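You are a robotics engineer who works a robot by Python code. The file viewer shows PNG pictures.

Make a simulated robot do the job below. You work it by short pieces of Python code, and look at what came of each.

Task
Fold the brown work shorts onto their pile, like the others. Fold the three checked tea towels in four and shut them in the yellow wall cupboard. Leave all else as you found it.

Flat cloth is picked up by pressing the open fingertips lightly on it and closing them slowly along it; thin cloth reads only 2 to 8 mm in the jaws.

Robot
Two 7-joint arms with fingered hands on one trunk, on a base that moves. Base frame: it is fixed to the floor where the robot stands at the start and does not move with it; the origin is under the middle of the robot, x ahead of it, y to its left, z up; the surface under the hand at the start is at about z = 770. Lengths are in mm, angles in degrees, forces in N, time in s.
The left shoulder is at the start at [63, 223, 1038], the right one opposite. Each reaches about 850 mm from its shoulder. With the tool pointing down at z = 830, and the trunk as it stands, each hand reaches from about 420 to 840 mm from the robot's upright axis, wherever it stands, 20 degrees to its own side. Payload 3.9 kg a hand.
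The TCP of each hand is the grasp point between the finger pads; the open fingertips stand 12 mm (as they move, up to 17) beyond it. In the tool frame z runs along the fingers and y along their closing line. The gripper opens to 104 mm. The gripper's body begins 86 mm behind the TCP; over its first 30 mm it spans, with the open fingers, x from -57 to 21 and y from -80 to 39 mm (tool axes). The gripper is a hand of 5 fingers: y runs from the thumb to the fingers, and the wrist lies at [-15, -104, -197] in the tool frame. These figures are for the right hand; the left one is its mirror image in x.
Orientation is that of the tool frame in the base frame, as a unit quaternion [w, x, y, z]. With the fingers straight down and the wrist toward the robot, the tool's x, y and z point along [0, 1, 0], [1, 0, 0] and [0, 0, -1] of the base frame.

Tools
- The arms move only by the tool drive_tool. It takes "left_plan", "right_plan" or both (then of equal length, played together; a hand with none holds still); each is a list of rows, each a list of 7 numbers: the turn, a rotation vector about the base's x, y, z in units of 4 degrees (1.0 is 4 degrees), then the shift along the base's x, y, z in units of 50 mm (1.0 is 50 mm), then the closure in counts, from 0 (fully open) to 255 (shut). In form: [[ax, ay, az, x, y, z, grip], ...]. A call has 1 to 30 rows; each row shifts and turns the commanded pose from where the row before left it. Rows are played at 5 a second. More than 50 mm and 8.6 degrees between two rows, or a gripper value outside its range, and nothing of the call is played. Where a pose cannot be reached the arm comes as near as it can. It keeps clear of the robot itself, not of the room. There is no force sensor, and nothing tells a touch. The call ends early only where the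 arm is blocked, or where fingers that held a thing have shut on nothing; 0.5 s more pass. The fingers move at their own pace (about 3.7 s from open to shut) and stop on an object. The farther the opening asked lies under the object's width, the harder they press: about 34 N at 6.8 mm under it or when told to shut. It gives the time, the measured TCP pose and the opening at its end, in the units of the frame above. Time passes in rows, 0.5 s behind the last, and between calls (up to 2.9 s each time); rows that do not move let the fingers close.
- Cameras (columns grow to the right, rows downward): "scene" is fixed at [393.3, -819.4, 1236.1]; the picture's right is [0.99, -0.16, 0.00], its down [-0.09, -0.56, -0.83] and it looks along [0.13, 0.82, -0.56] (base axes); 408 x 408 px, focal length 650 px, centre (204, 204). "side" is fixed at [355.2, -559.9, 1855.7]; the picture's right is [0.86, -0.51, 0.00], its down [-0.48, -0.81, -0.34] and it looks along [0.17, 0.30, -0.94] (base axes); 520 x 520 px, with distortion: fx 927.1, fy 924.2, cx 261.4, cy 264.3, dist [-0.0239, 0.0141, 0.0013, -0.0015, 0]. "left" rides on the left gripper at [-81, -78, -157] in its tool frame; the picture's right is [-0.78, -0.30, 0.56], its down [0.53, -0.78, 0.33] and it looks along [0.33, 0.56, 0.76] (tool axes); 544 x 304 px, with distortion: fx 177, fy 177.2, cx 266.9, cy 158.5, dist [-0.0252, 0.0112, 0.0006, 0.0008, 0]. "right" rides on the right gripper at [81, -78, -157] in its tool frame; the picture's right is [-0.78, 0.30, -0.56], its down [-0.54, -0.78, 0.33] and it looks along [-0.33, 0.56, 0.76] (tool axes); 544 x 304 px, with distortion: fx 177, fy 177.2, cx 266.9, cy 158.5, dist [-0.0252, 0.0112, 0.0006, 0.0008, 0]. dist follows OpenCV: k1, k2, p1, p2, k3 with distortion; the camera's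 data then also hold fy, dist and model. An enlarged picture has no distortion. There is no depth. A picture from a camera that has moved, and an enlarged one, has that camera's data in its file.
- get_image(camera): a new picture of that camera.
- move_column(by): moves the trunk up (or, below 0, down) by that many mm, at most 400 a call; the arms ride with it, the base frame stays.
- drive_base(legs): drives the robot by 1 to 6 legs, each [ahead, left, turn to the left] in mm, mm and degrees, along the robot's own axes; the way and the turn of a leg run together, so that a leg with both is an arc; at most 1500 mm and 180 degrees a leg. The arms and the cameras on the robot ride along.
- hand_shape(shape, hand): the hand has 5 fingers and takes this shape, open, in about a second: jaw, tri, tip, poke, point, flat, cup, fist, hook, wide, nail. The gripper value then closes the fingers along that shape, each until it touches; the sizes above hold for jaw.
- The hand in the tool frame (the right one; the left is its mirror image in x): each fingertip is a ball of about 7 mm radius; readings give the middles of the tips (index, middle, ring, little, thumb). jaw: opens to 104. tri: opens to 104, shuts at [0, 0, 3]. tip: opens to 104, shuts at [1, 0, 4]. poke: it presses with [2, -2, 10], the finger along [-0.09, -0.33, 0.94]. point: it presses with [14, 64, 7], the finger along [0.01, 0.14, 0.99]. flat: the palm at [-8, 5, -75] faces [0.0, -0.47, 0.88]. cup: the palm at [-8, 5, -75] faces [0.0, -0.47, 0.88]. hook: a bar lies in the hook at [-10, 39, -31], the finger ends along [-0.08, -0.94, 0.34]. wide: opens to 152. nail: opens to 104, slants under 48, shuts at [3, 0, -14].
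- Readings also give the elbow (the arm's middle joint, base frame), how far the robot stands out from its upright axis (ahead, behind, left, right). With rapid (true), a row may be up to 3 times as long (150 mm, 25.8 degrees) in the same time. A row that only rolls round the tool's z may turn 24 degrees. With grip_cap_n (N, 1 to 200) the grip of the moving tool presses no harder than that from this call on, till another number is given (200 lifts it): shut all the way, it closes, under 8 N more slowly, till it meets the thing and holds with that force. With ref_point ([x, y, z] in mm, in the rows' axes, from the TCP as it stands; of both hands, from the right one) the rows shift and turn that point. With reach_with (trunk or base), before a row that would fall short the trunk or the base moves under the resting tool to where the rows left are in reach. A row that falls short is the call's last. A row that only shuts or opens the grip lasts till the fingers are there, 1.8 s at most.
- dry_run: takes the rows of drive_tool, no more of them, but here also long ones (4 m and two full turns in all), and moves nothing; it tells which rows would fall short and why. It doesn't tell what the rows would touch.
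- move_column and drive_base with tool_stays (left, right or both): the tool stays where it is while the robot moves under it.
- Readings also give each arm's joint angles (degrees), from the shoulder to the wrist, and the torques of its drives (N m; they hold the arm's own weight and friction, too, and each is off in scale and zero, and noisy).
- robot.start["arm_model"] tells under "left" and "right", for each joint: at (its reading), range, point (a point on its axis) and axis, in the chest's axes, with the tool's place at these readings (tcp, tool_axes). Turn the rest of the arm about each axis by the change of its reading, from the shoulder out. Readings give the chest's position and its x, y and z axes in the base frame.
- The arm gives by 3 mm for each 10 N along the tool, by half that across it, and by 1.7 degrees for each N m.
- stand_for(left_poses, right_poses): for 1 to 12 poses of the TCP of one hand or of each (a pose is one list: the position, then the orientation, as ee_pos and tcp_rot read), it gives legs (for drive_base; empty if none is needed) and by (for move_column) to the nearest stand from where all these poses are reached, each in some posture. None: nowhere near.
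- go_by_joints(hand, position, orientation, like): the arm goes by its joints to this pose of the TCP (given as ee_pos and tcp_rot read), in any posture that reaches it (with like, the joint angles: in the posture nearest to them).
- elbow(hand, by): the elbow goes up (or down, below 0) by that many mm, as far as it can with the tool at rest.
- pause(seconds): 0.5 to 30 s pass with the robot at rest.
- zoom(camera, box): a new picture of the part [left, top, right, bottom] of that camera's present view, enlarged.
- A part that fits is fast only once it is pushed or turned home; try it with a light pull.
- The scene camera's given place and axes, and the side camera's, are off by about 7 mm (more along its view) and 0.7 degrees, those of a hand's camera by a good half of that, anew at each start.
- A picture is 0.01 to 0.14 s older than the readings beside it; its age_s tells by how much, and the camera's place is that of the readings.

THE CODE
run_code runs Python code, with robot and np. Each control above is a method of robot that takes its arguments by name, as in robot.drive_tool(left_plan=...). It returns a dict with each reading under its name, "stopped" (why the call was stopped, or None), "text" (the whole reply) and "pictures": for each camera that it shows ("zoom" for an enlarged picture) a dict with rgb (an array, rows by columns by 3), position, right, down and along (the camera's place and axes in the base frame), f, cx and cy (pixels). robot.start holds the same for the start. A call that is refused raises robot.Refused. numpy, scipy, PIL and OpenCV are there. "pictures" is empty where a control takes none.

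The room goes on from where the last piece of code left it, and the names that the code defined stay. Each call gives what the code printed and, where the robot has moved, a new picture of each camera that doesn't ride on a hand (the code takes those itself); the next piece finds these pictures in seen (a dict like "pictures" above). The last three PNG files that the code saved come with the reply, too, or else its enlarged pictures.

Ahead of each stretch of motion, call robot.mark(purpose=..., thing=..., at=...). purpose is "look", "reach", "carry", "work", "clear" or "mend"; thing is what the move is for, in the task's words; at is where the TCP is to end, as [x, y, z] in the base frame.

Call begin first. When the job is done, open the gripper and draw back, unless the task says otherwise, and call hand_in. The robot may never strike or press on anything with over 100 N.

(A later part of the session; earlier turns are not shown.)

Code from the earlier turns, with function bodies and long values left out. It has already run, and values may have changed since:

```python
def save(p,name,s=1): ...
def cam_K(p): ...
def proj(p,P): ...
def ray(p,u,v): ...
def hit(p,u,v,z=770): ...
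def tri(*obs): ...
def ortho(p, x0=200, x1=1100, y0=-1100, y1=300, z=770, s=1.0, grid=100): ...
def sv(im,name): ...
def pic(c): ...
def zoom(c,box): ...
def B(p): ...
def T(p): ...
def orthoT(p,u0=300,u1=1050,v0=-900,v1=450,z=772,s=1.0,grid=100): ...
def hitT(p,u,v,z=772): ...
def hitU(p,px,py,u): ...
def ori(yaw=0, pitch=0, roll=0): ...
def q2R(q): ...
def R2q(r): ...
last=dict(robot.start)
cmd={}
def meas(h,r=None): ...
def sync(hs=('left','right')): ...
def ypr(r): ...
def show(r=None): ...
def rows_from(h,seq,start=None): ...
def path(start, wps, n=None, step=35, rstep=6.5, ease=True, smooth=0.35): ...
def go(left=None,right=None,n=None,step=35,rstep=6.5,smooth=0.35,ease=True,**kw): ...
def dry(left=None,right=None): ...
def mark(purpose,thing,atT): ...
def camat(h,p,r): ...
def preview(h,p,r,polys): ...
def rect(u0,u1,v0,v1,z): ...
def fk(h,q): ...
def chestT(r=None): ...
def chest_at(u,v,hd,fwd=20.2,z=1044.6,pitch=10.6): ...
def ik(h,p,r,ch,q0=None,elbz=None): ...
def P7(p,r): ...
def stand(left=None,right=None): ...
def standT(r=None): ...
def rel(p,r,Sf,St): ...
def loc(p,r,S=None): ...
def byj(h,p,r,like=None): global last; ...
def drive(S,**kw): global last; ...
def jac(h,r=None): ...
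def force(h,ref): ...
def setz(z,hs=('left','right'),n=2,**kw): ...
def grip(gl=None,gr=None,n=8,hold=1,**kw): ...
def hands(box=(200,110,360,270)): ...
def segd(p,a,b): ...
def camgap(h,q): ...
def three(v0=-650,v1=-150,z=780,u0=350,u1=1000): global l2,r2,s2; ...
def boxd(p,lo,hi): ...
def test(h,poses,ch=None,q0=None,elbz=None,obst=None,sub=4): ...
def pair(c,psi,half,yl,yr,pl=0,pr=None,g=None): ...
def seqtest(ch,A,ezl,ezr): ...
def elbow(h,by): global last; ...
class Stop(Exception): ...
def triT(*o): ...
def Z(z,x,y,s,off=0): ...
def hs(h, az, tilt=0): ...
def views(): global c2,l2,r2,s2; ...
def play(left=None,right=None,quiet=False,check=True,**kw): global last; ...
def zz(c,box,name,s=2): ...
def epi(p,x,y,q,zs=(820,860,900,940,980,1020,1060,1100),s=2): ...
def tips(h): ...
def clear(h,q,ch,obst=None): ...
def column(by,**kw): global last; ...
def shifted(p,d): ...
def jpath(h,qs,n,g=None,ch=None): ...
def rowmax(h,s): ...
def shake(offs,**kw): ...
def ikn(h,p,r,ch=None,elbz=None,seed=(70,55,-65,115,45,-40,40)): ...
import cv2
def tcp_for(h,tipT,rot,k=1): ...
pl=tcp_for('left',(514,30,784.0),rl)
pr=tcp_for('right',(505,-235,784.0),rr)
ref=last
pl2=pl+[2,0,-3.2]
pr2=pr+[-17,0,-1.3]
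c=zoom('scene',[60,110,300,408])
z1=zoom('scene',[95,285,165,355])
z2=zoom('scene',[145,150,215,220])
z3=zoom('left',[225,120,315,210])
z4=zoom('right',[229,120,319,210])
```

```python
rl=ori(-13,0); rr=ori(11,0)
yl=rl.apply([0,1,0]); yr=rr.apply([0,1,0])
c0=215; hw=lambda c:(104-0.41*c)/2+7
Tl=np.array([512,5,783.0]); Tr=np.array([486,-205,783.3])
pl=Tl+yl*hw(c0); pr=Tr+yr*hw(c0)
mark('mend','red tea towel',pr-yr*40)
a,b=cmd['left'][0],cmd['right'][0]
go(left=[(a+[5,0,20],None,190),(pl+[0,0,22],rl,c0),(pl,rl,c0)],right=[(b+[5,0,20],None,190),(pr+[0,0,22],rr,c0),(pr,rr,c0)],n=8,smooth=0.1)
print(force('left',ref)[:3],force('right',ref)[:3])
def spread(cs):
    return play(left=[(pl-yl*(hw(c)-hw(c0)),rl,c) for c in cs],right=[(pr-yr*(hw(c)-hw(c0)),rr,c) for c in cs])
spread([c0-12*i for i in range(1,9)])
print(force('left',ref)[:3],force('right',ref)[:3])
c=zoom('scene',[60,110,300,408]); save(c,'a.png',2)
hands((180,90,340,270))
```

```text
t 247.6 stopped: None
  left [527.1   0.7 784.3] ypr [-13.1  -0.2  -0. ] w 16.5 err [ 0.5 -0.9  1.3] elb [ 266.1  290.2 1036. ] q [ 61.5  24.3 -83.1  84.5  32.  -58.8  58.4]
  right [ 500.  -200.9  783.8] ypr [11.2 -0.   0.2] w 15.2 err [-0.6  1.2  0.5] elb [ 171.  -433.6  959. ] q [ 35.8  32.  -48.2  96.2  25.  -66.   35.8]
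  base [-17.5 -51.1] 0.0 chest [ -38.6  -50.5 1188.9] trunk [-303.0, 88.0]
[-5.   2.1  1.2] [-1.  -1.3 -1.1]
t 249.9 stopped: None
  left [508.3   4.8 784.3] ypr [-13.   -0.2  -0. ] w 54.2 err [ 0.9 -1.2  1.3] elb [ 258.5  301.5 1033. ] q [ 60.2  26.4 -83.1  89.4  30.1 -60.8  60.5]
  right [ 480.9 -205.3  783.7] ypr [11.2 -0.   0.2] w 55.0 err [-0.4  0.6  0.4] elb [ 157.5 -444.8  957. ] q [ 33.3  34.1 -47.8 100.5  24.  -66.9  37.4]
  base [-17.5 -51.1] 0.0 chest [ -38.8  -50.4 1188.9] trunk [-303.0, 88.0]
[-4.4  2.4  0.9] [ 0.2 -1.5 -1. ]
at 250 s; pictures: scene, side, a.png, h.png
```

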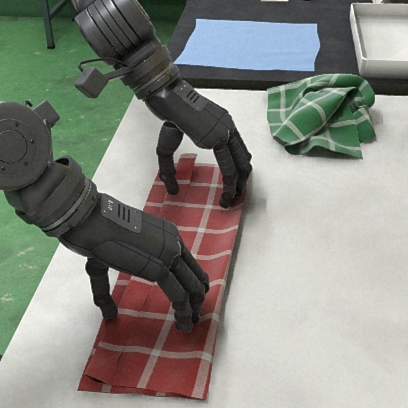

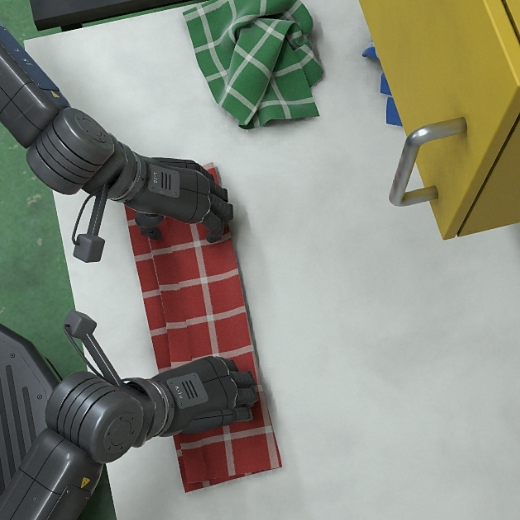

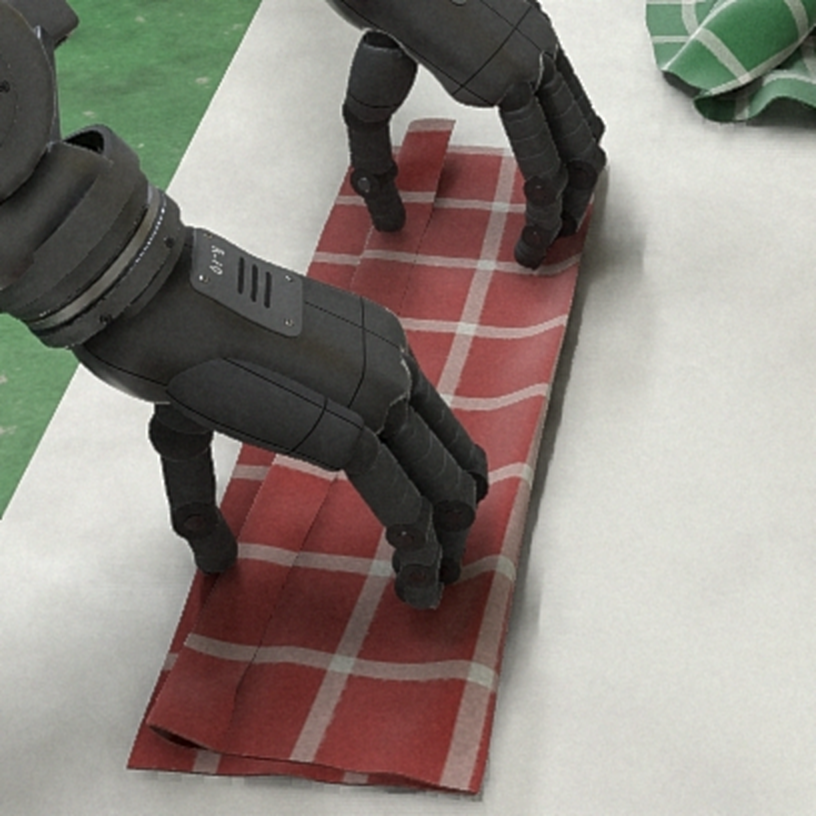

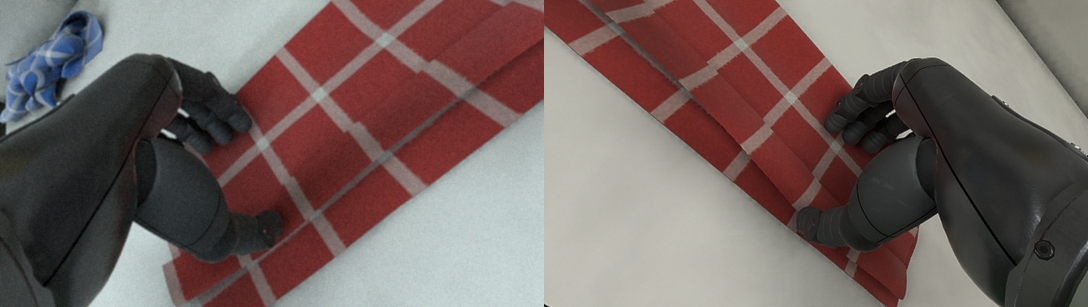

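```python
pl=pl-[0,0,1.0]; pr=pr-[0,0,2.0]
spread([119]+[119-12*i for i in range(1,7)])
print(force('left',ref)[:3],force('right',ref)[:3])
c=zoom('scene',[60,110,300,408]); save(c,'a.png',2)
hands((180,90,340,270))
```

```text
t 251.8 stopped: None
  left [493.8   8.5 783.3] ypr [-13.   -0.1   0.1] w 86.2 err [ 0.8 -0.9  1.3] elb [ 254.1  309.6 1033. ] q [ 59.9  28.1 -84.3  92.8  28.9 -61.6  62.9]
  right [ 466.1 -208.   782.6] ypr [11.2  0.1  0.1] w 87.2 err [-0.8  0.7  1.3] elb [ 148.9 -454.5  959. ] q [ 32.   36.2 -48.6 103.6  23.4 -66.9  39.4]
  base [-17.5 -51.1] 0.0 chest [ -39.1  -50.4 1189.2] trunk [-303.0, 88.0]
[-3.6  2.   1.4] [-0.2 -1.   0.2]
at 252 s; pictures: scene, side, a.png, h.png
```

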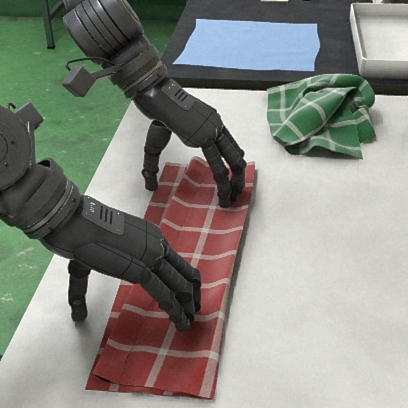

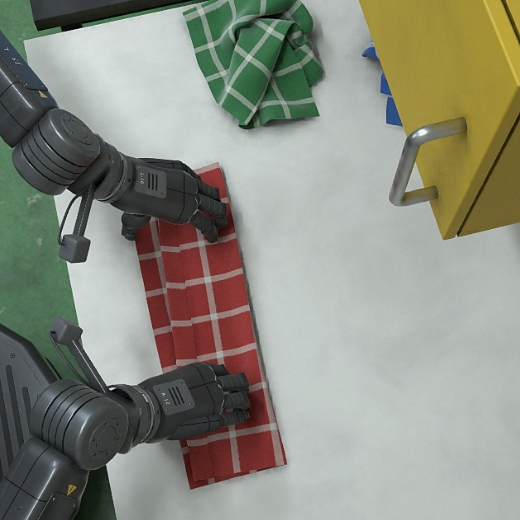

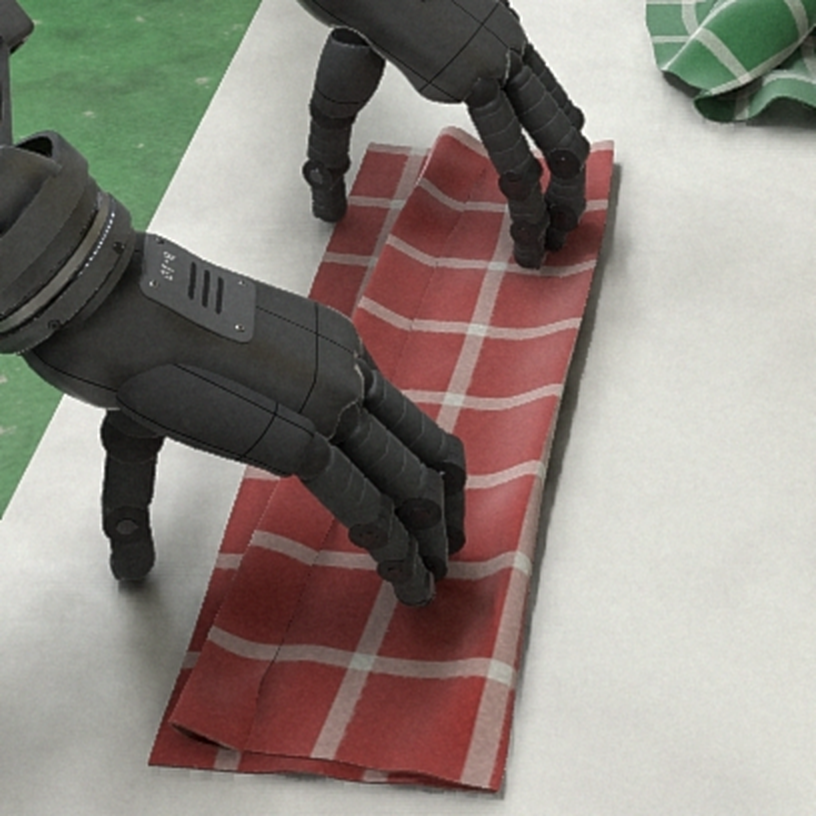

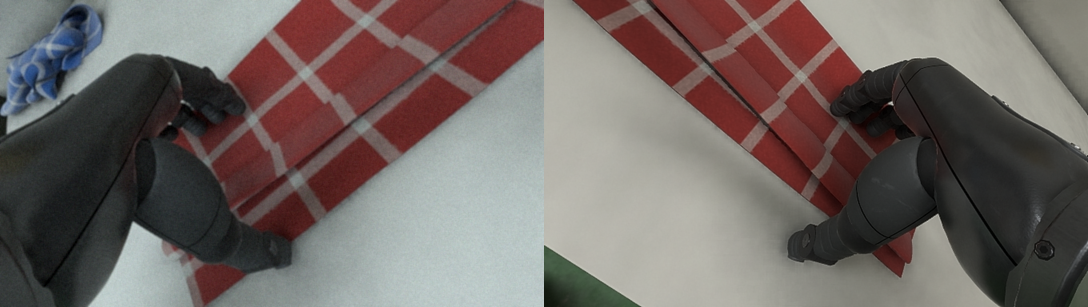

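```python
a=zoom('left',[230,80,420,240]); b=zoom('right',[124,80,314,240]); s=zoom('side',[100,140,320,520])
sv(np.hstack([orthoT(a,420,600,-130,70,776,s=4,grid=20),orthoT(b,420,600,-280,-80,776,s=4,grid=20)]),'a.png')
sv(orthoT(s,400,620,-320,120,776,s=3,grid=20),'b.png')
print(tips('left'),tips('right'))
```

```text
[[540.5  -8.1 779.1]
 [548.8   7.5 779.6]
 [548.9  25.7 783.2]
 [552.6  38.7 798.2]
 [443.9  19.9 780.5]] [[ 514.5 -192.2  778.3]
 [ 521.2 -208.5  778.2]
 [ 520.8 -226.   783.1]
 [ 523.1 -239.2  798.7]
 [ 417.1 -216.9  780. ]]
at 252 s; pictures: a.png, b.png
```

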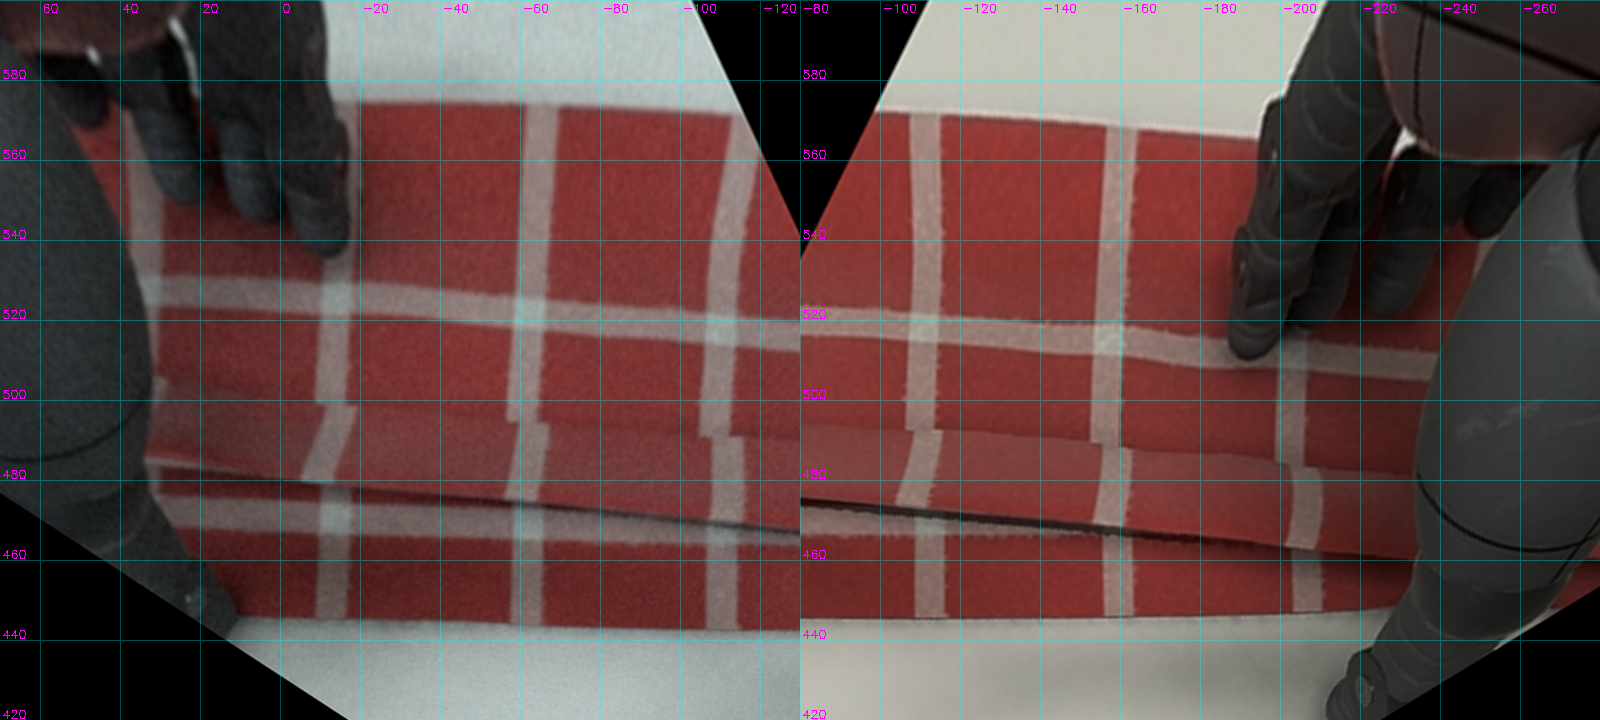

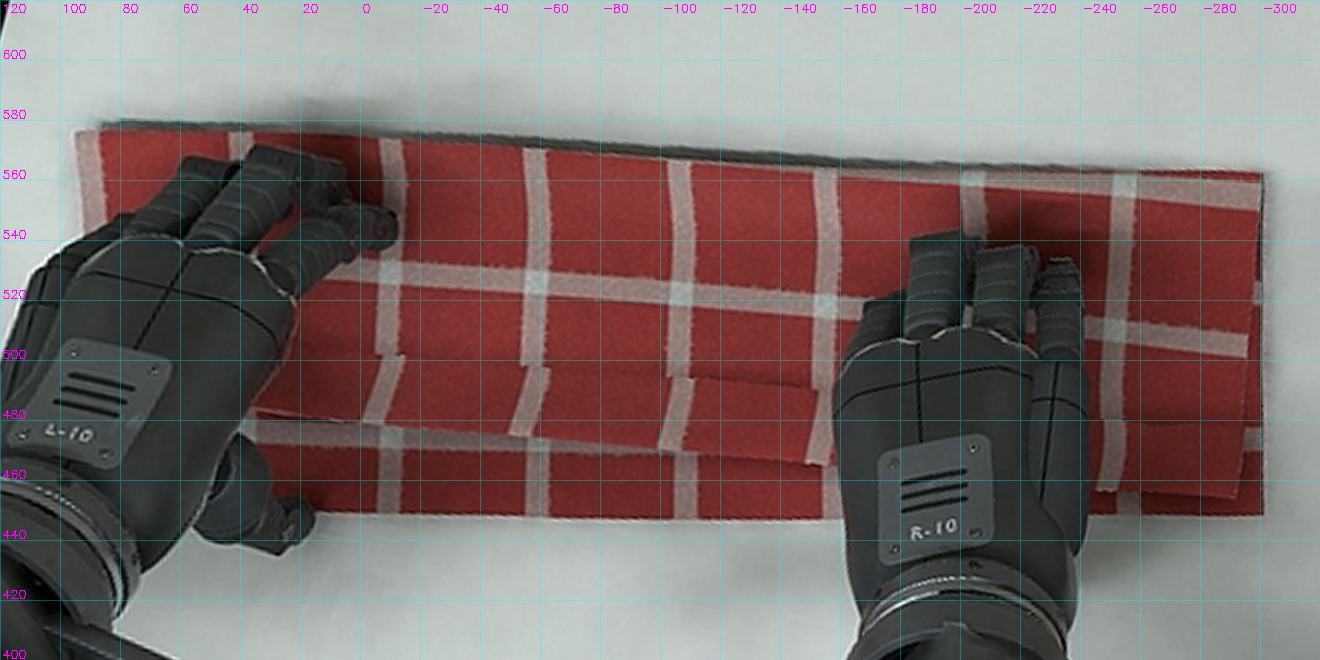

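```python
c0=180
Tl=np.array([497,5,781.0]); Tr=np.array([479,-205,781.0])
pl=Tl+yl*hw(c0); pr=Tr+yr*hw(c0)
mark('mend','red tea towel',pr-yr*32)
a,b=cmd['left'][0],cmd['right'][0]
go(left=[(a+[0,0,28],None,55),(pl+[0,0,30],rl,165),(pl,rl,c0)],right=[(b+[0,0,28],None,55),(pr+[0,0,30],rr,165),(pr,rr,c0)],n=13,smooth=0.1)
print(force('left',ref)[:3],force('right',ref)[:3])
c=zoom('scene',[60,110,300,408]); save(c,'a.png',2)
hands((180,90,340,270))
```

```text
t 255.0 stopped: None
  left [519.4  -1.  783.7] ypr [-13.   -0.2  -0. ] w 29.5 err [ 0.8 -1.   2.7] elb [ 263.5  291.5 1033. ] q [ 60.6  24.5 -82.8  86.   30.9 -59.7  59.2]
  right [ 500.8 -199.9  783.3] ypr [11.2  0.1  0.1] w 30.5 err [0.1 0.9 2.3] elb [ 171.9 -433.3  960. ] q [ 36.   31.9 -48.5  95.8  24.9 -65.6  36. ]
  base [-17.5 -51.1] 0.0 chest [ -39.4  -50.3 1189.3] trunk [-303.0, 88.0]
[-5.9  3.1  4.6] [-2.3 -2.5  3.4]
at 255 s; pictures: scene, side, a.png, h.png
```

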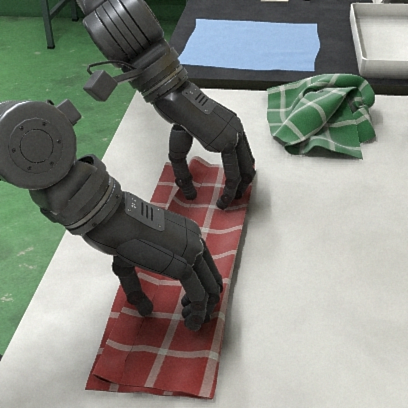

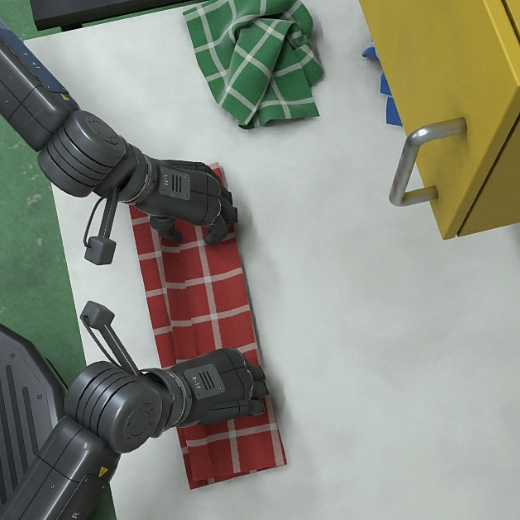

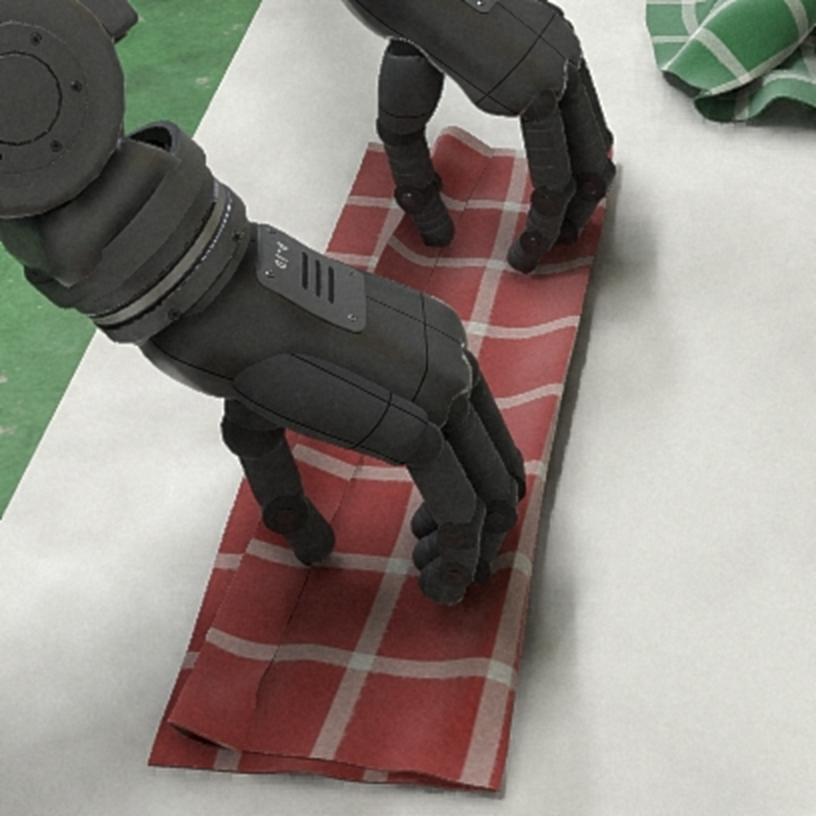

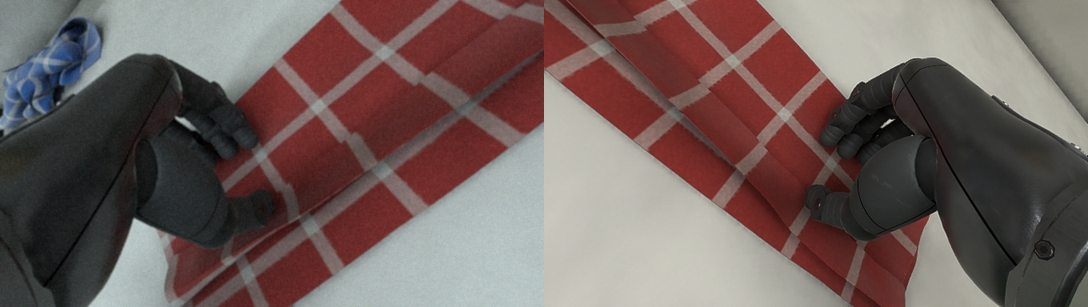

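```python
spread([c0-12*i for i in range(1,13)])
print(force('left',ref)[:3],force('right',ref)[:3])
c=zoom('scene',[60,110,300,408]); save(c,'a.png',2)
hands((180,90,340,270))
```

```text
t 257.9 stopped: None
  left [491.6   5.8 782.8] ypr [-13.1  -0.    0. ] w 90.0 err [ 1.8 -0.8  1.8] elb [ 253.1  309.3 1030. ] q [ 59.5  27.9 -83.9  93.2  28.2 -62.1  63. ]
  right [ 470.9 -206.4  782.7] ypr [11.2  0.2  0.1] w 91.2 err [-0.8  0.   1.7] elb [ 151.6 -449.6  957. ] q [ 32.1  35.2 -47.9 102.6  23.4 -67.   38.4]
  base [-17.5 -51.1] 0.0 chest [ -39.4  -50.4 1188.7] trunk [-303.0, 88.0]
[-2.9  0.6  2.5] [ 1.1 -0.5  0.5]
at 258 s; pictures: scene, side, a.png, h.png
```

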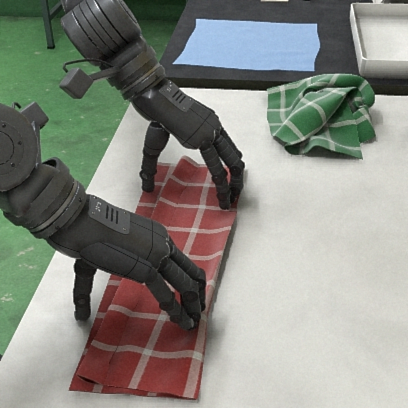

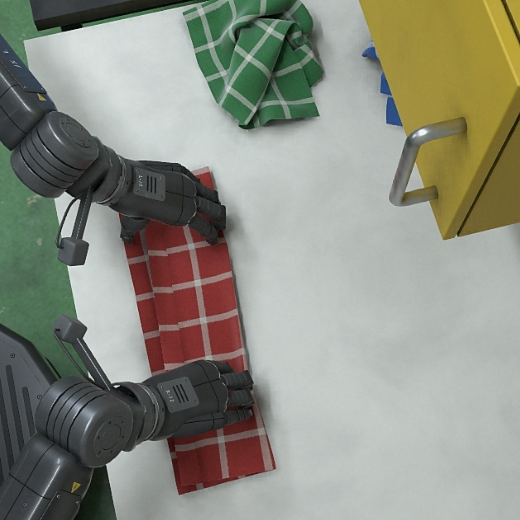

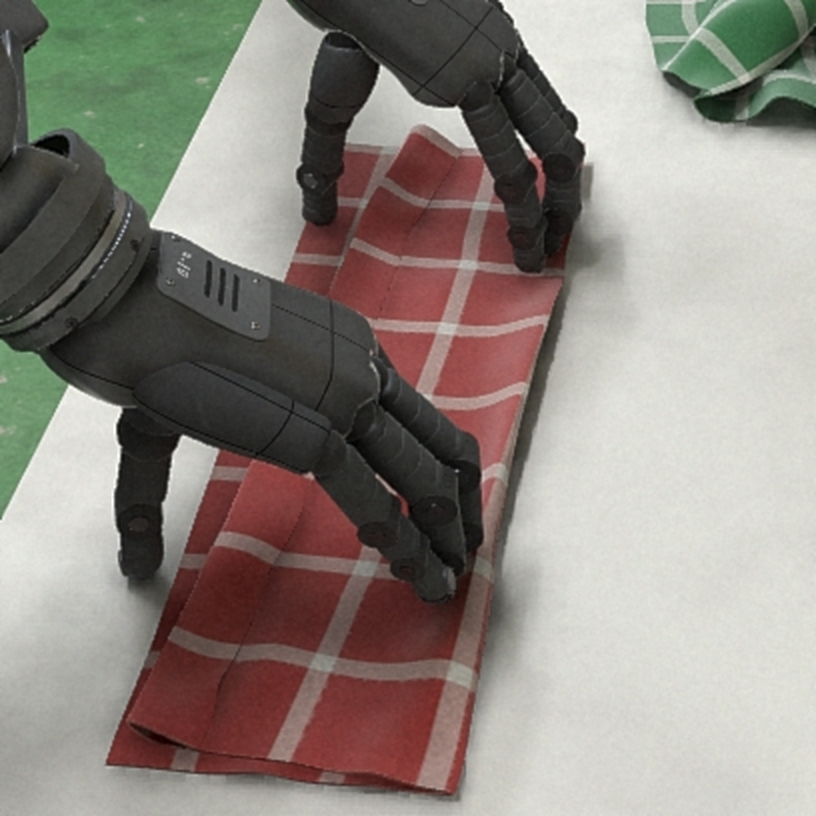

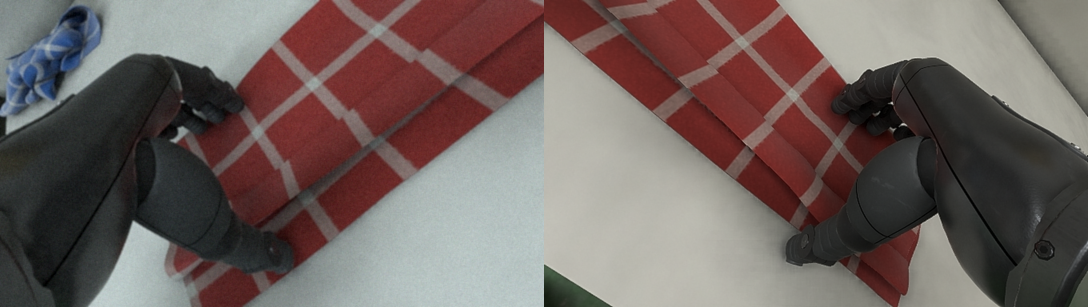

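```python
s=zoom('side',[90,140,310,520])
sv(orthoT(s,400,620,-320,120,778,s=3,grid=20),'b.png')
for h,v,y in (('left',52,-10),('right',-258,8)):
    test(h,[((460,v,815),ori(y,0)),((460,v,784),ori(y,0)),((500,v,860),ori(y,5)),((550,v,880),ori(y,10)),((620,v,850),ori(y,10)),((665,v,795),ori(y,10))])
```

```text
l [460.  52. 815.] e 0.0 q [ 60.  37. -82. 106.  29. -68.  66.] elb [ 232.  358. 1045.] cam 107 cup/table [271  65]
   l [460.  52. 784.] e 0.0 q [ 57.  36. -84. 103.  26. -64.  67.] elb [ 228.  353. 1032.] cam 107 cup/table [282  57]
   l [500.  52. 860.] e 0.0 q [ 64.  37. -80. 105.  30. -67.  64.] elb [ 243.  356. 1063.] cam 107 cup/table [229  76]
   l [550.  52. 880.] e 0.0 q [ 66.  35. -79.  97.  29. -62.  62.] elb [ 254.  345. 1070.] cam 107 cup/table [184 136]
   l [620.  52. 850.] e 0.0 q [ 67.  27. -80.  76.  32. -50.  54.] elb [ 276.  304. 1065.] cam 107 cup/table [147 119]
   l [665.  52. 795.] e 0.0 q [ 66.  17. -81.  53.  36. -37.  46.] elb [ 288.  251. 1050.] cam 107 cup/table [150  64]
   r [ 460. -258.  815.] e 0.0 q [ 31.  43. -43. 109.  29. -69.  39.] elb [ 133. -487.  980.] cam 107 cup/table [267  65]
   r [ 460. -258.  784.] e 0.0 q [ 29.  42. -45. 105.  26. -64.  39.] elb [ 127. -482.  971.] cam 107 cup/table [275  57]
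   r [ 500. -258.  860.] e 0.0 q [ 36.  42. -42. 107.  30. -69.  37.] elb [ 155. -482.  990.] cam 107 cup/table [223  76]
   r [ 550. -258.  880.] e 0.0 q [ 41.  39. -42. 100.  29. -64.  34.] elb [ 177. -467.  993.] cam 107 cup/table [185 106]
   r [ 620. -258.  850.] e 0.0 q [ 47.  31. -44.  79.  30. -55.  26.] elb [ 216. -426.  996.] cam 107 cup/table [165 108]
   r [ 665. -258.  795.] e 0.0 q [ 51.  22. -46.  56.  33. -42.  18.] elb [ 243. -382.  998.] cam 107 cup/table [170  64]
at 258 s; pictures: b.png
```

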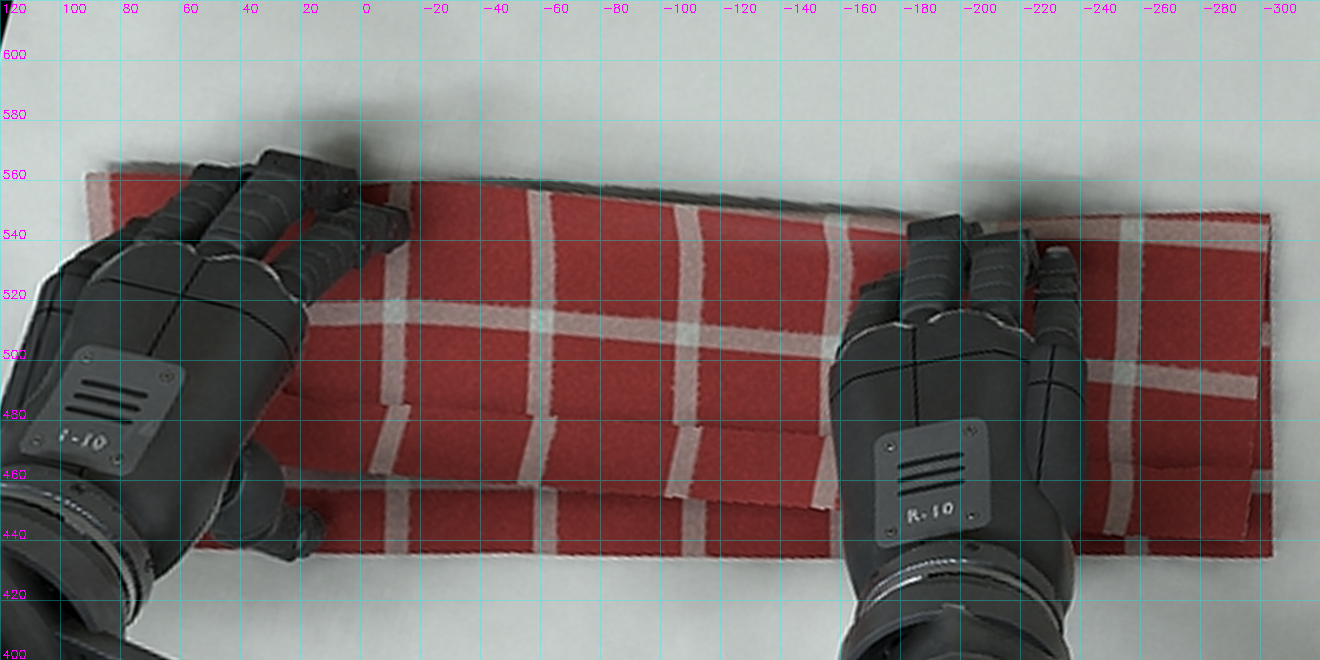

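```python
rl=ori(-8,-3); rr=ori(6,-3); yl=rl.apply([0,1,0]); yr=rr.apply([0,1,0]); yl[2]=0; yr[2]=0
c0=160
Fl=np.array([500,46,784.5]); Fr=np.array([470,-252,784.5])
pl=Fl-yl*hw(c0); pr=Fr-yr*hw(c0)
mark('mend','red tea towel',pr)
a,b=cmd['left'][0],cmd['right'][0]
go(left=[(a+[0,2,30],None,60),(pl+[0,0,32],rl,150),(pl+[0,0,14],rl,c0)],right=[(b+[0,-2,30],None,60),(pr+[0,0,32],rr,150),(pr+[0,0,14],rr,c0)],n=11,smooth=0.1)
print(tips('left'),tips('right'))
c=zoom('scene',[40,110,280,408]); save(c,'a.png',2)
a,b=hands((180,90,340,270))
sv(np.hstack([orthoT(a,400,560,-70,110,778,s=4,grid=20),orthoT(b,400,560,-320,-140,778,s=4,grid=20)]),'b.png')
```

```text
t 261.0 stopped: None
  left [476.   49.2 799.1] ypr [-8.3 -3.   0.2] w 39.2 err [ 1.9 -0.4  0.6] elb [ 241.8  341.4 1044. ] q [ 60.5  34.3 -82.7  99.6  32.2 -66.9  64.7]
  right [ 442.1 -254.7  799.3] ypr [ 6.  -2.9 -0.1] w 38.5 err [-1.9  0.   0.8] elb [ 129.9 -486.   975. ] q [ 29.7  42.9 -44.7 109.8  27.4 -72.   42.2]
  base [-17.5 -51.1] 0.0 chest [ -38.9  -50.5 1188.7] trunk [-303.0, 88.0]
[[500.   40.1 793.7]
 [504.5  55.7 794.4]
 [506.4  72.2 796.7]
 [510.7  86.9 809.2]
 [450.8  53.1 798.6]] [[ 467.  -245.8  794.4]
 [ 469.3 -263.1  794.4]
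 [ 472.  -278.4  798.5]
 [ 475.9 -293.1  809.8]
 [ 414.5 -257.7  797.8]]
at 261 s; pictures: scene, side, a.png, h.png, b.png
```

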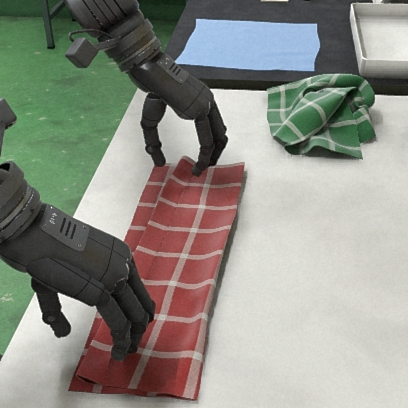

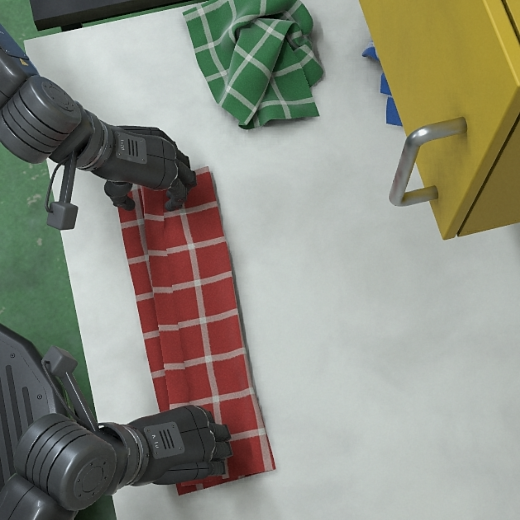

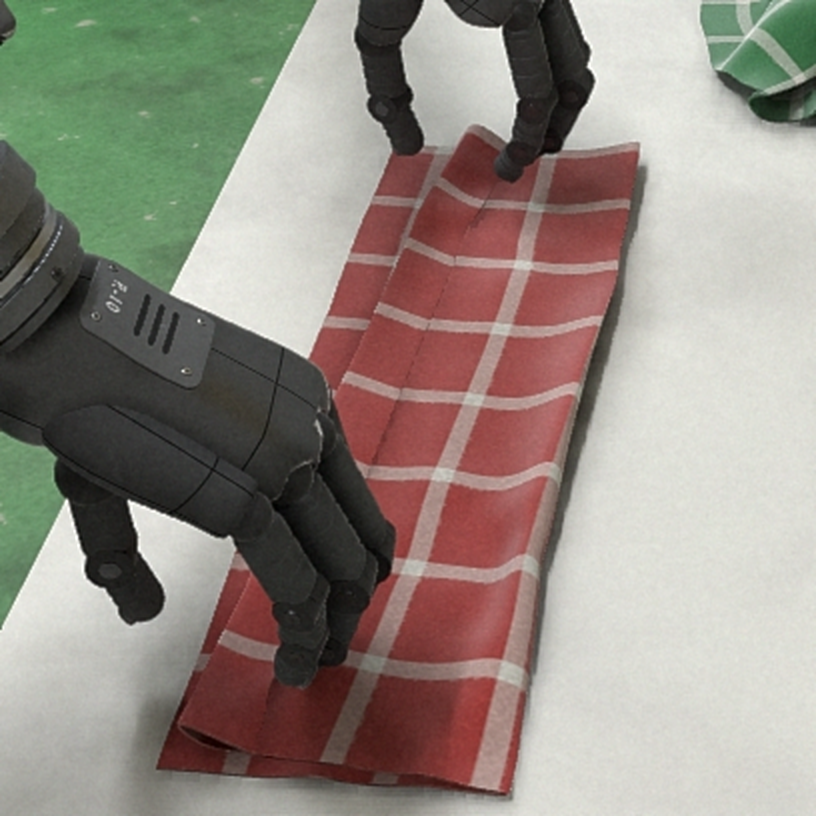

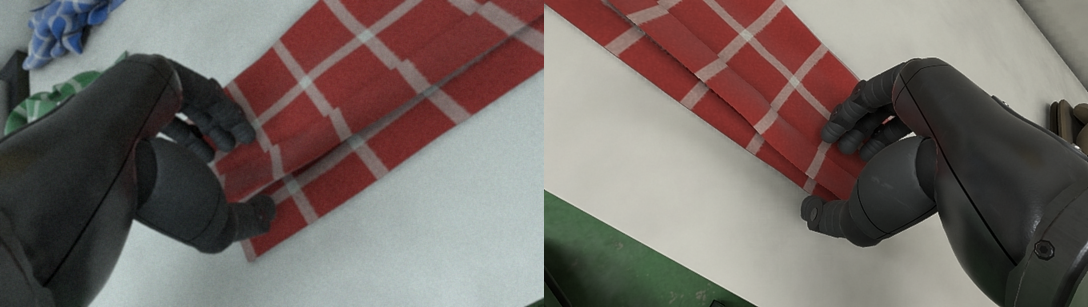

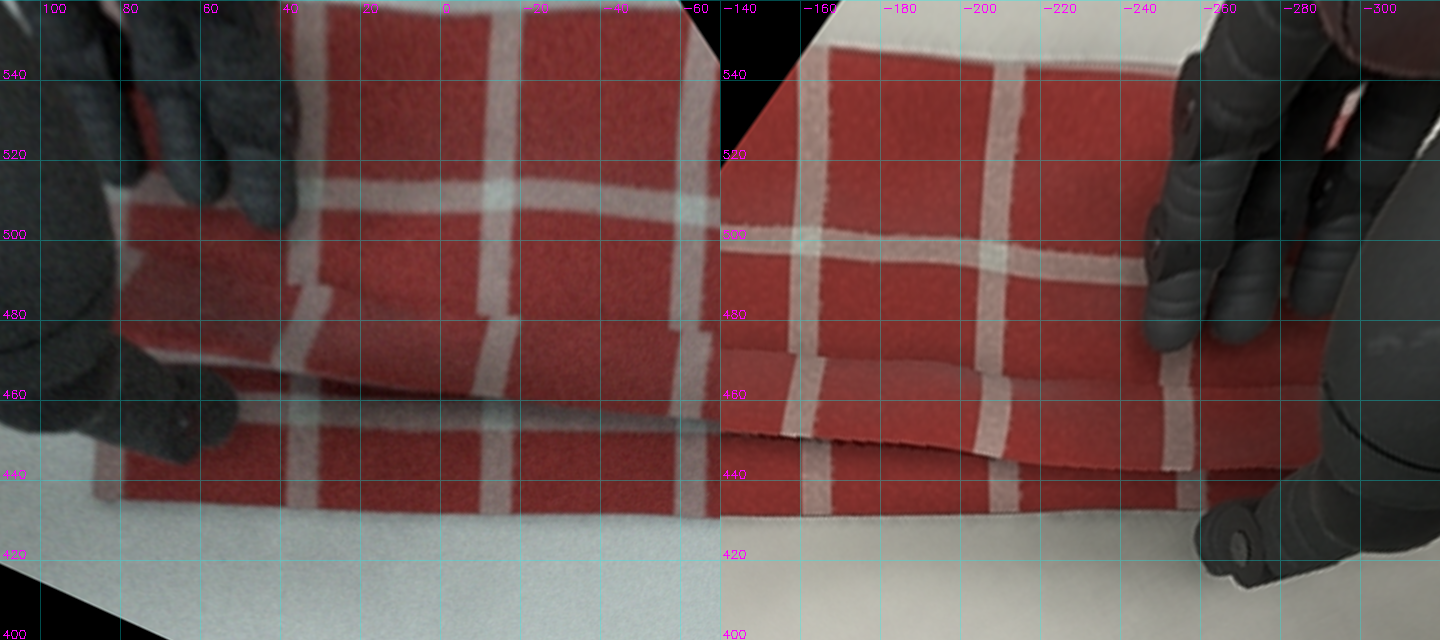

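```python
pl=pl-[4,0,0.3]; pr=pr+[1,0,-0.3]
cs=[160,160]+[160+12*i for i in range(1,8)]+[255,255,255]
Ls=[(pl+[0,0,6],rl,160)]+[(pl+yl*(hw(c0)-max(hw(c),8.5)),rl,c) for c in cs]
Rs=[(pr+[0,0,6],rr,160)]+[(pr+yr*(hw(c0)-max(hw(c),8.5)),rr,c) for c in cs]
play(left=Ls,right=Rs,grip_cap_n=12)
a,b=cmd['left'][0],cmd['right'][0]
go(left=[(a+[8,0,35],ori(-8,0),None)],right=[(b+[10,0,35],ori(6,0),None)],n=4)
c=zoom('scene',[40,110,280,408]); save(c,'a.png',2)
a,b=hands((180,90,340,270))
```

```text
t 265.0 stopped: None
  left [489.   46.9 785.1] ypr [-8.4 -3.   0.2] w 4.8 err [ 1.4 -0.2  0.9] elb [ 244.6  331.8 1038. ] q [ 59.7  32.4 -82.6  95.   31.9 -64.4  63.2]
  right [ 461.  -253.1  786. ] ypr [ 6.1 -2.9 -0.1] w 0.0 err [-1.6 -0.2  1.8] elb [ 138.9 -474.1  969. ] q [ 31.   40.4 -45.3 104.3  27.1 -69.5  40.2]
  base [-17.5 -51.1] 0.0 chest [ -39.2  -50.5 1188.7] trunk [-303.0, 88.0]
t 266.3 stopped: None
  left [497.3  46.6 819.9] ypr [-8.4 -0.1  0.2] w 2.2 err [ 1.7 -0.6  0.7] elb [ 248.8  339.3 1052. ] q [ 62.6  33.8 -81.9  98.7  32.  -66.4  64.1]
  right [ 470.8 -253.   820.3] ypr [ 6.1 -0.1 -0.1] w 0.0 err [-1.7 -0.1  1.1] elb [ 144.4 -478.7  977. ] q [ 32.8  41.3 -43.6 107.7  27.6 -71.6  40.5]
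  base [-17.5 -51.1] 0.0 chest [ -38.9  -50.5 1188.3] trunk [-303.0, 88.0]
at 266 s; pictures: scene, side, a.png, h.png
```

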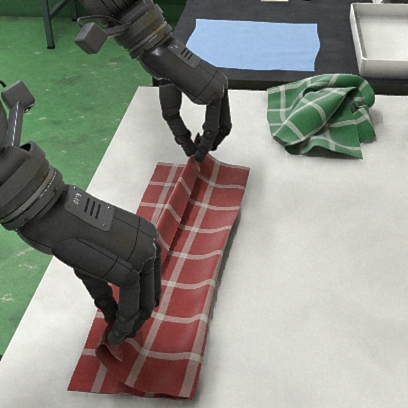

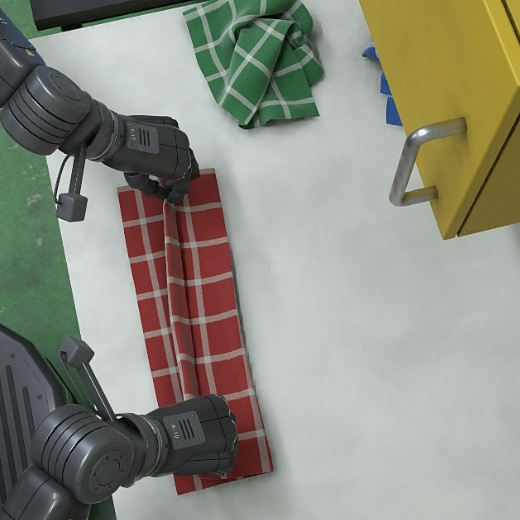

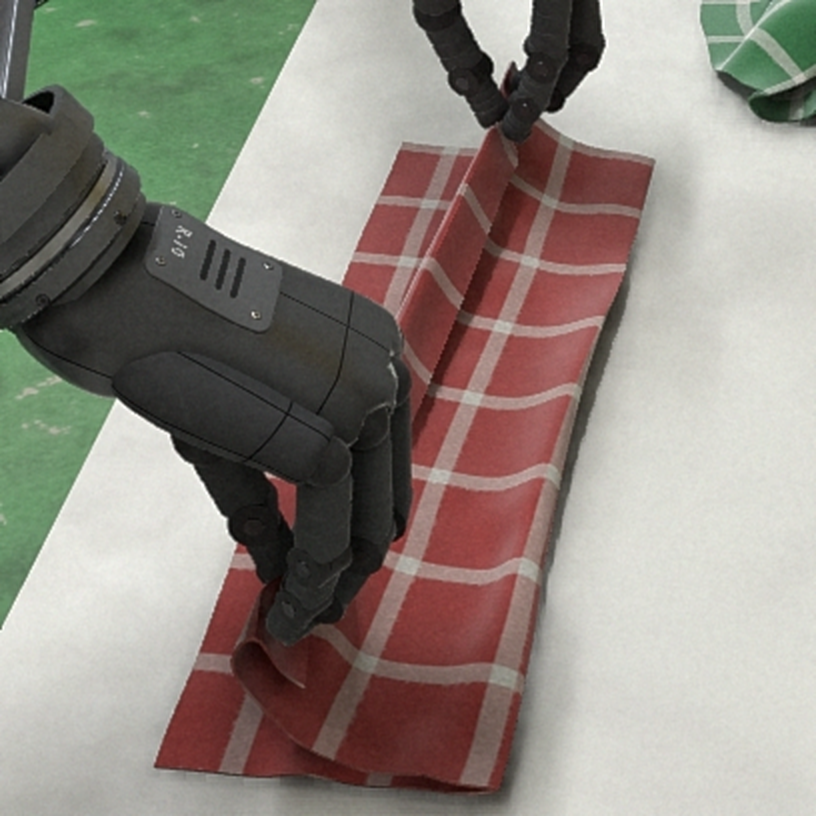

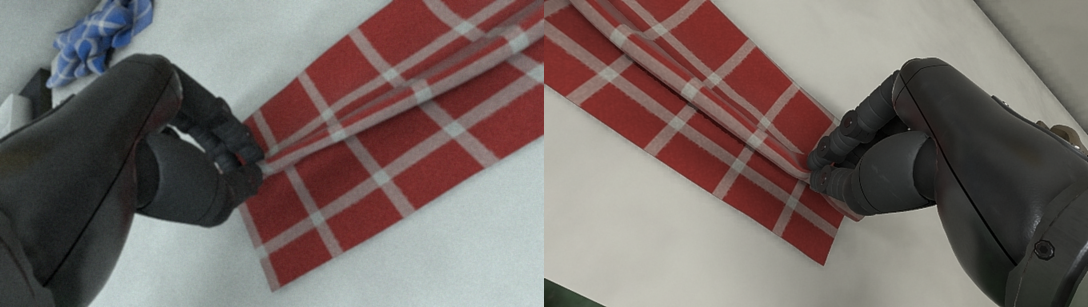

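```python
mark('mend','red tea towel',(640,-253,815))
go(left=[((540,47,858),ori(-8,3),None),((590,47,850),ori(-8,6),None),((640,47,812),ori(-8,8),None)],
   right=[((530,-253,858),ori(6,3),None),((590,-253,850),ori(6,6),None),((640,-253,812),ori(6,8),None)],n=10)
c=zoom('scene',[40,110,340,408]); save(c,'a.png',2)
s=zoom('side',[90,110,380,520])
sv(orthoT(s,400,720,-320,120,774,s=2,grid=50),'b.png')
```

```text
t 268.9 stopped: None
  left [641.4  46.3 812.5] ypr [-8.4  7.8  0.2] w 2.2 err [ 1.4 -0.7  0.5] elb [ 283.5  269.2 1055. ] q [ 65.8  20.5 -79.8  64.   33.6 -46.3  51.3]
  right [ 638.6 -252.7  813.2] ypr [ 6.2  8.  -0.1] w 0.0 err [-1.4  0.3  1.2] elb [ 229.2 -401.2  993. ] q [ 48.5  25.5 -45.3  68.5  28.6 -51.2  25.8]
  base [-17.5 -51.1] 0.0 chest [ -37.6  -50.5 1189.4] trunk [-303.0, 88.0]
at 269 s; pictures: scene, side, a.png, b.png
```

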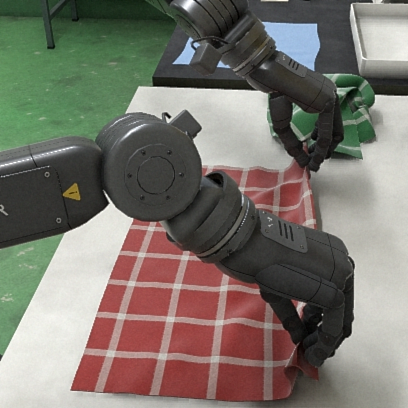

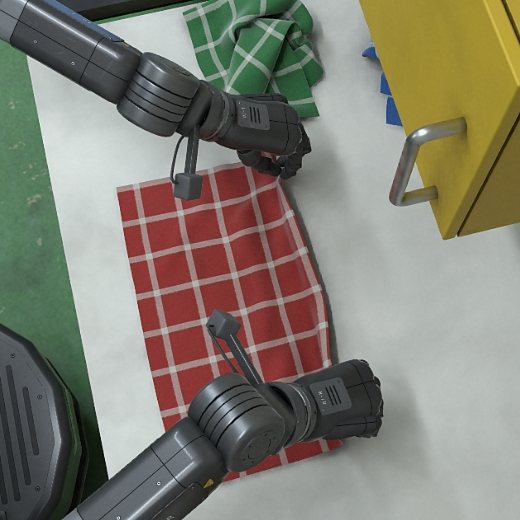

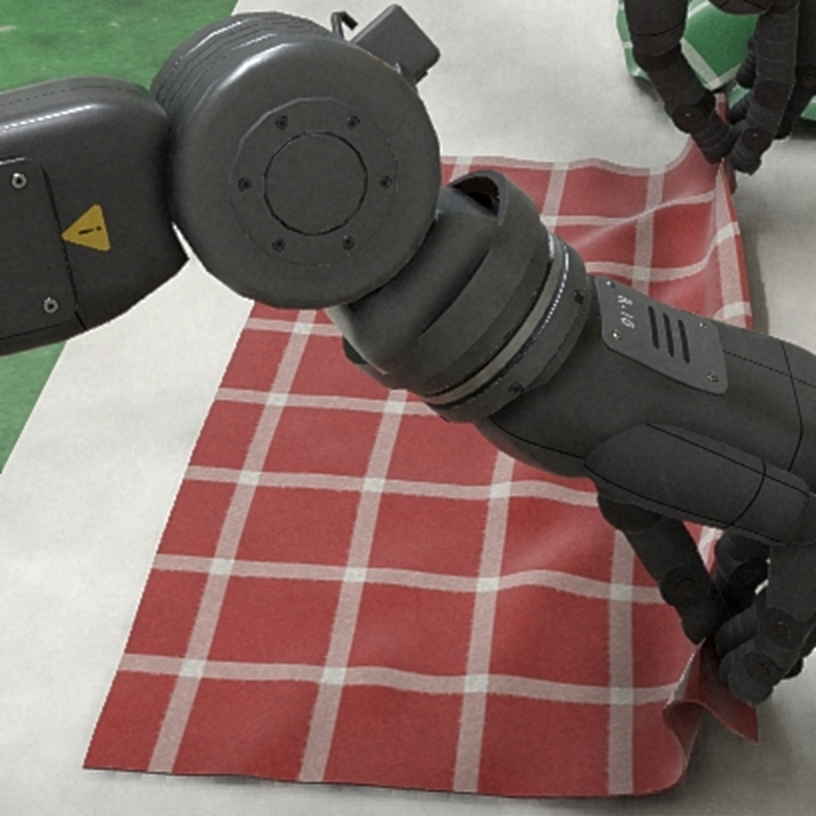

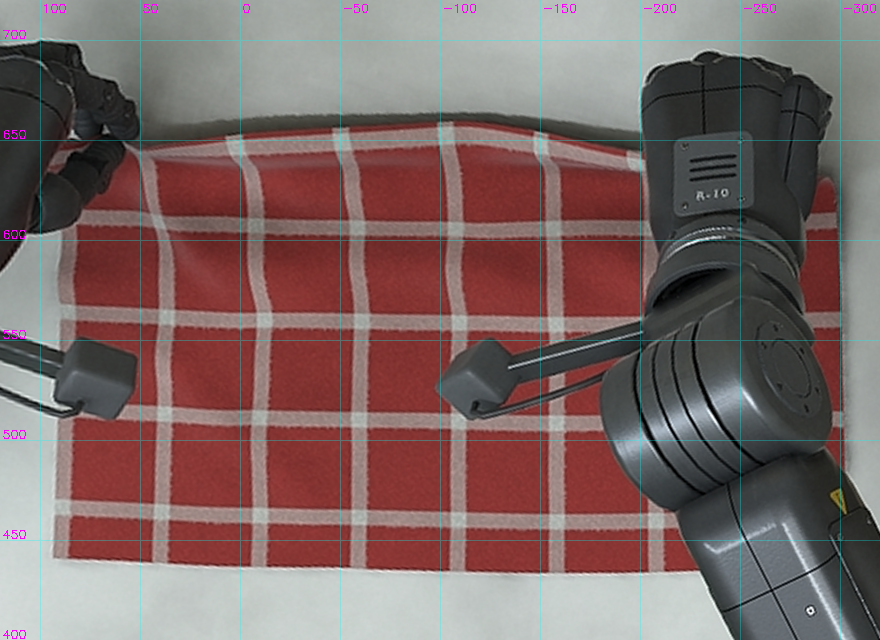

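```python
a,b=cmd['left'][0],cmd['right'][0]
mark('reach','red tea towel',(563,-233,815))
L=[(a+[2*i,0,0],cmd['left'][1],255-16*i) for i in range(1,6)]; R=[(b+[2*i,0,0],cmd['right'][1],255-16*i) for i in range(1,6)]
L+=path(L[-1],[(a+[10,0,30],None,150),((563,27,835),ori(-6,0),110),((563,27,815),ori(-6,0),110)],8)
R+=path(R[-1],[(b+[10,0,30],None,150),((563,-233,835),ori(6,0),110),((563,-233,815),ori(6,0),110)],8)
play(left=L,right=R)
c=zoom('scene',[40,110,360,408]); save(c,'a.png',2)
s=zoom('side',[90,110,380,520])
sv(orthoT(s,400,720,-320,120,774,s=2,grid=50),'b.png')
a=pic('left'); b=pic('right')
sv(np.hstack([orthoT(a,400,720,-200,120,774,s=2,grid=50),orthoT(b,400,720,-320,0,774,s=2,grid=50)]),'c.png')
```

```text
t 272.0 stopped: None
  left [565.1  26.2 815.4] ypr [-6.3 -0.   0.2] w 58.0 err [ 2.1 -0.8  0.4] elb [ 274.8  288.5 1053. ] q [ 64.8  24.1 -80.4  80.3  34.9 -61.7  58.6]
  right [ 561.2 -233.4  815.2] ypr [ 6.1 -0.1 -0.1] w 57.8 err [-1.8 -0.4  0.2] elb [ 205.8 -424.6  984. ] q [ 44.1  30.2 -46.5  85.6  29.3 -66.6  33. ]
  base [-17.5 -51.1] 0.0 chest [ -37.9  -50.5 1189.5] trunk [-303.0, 88.0]
at 272 s; pictures: scene, side, a.png, b.png, c.png
```

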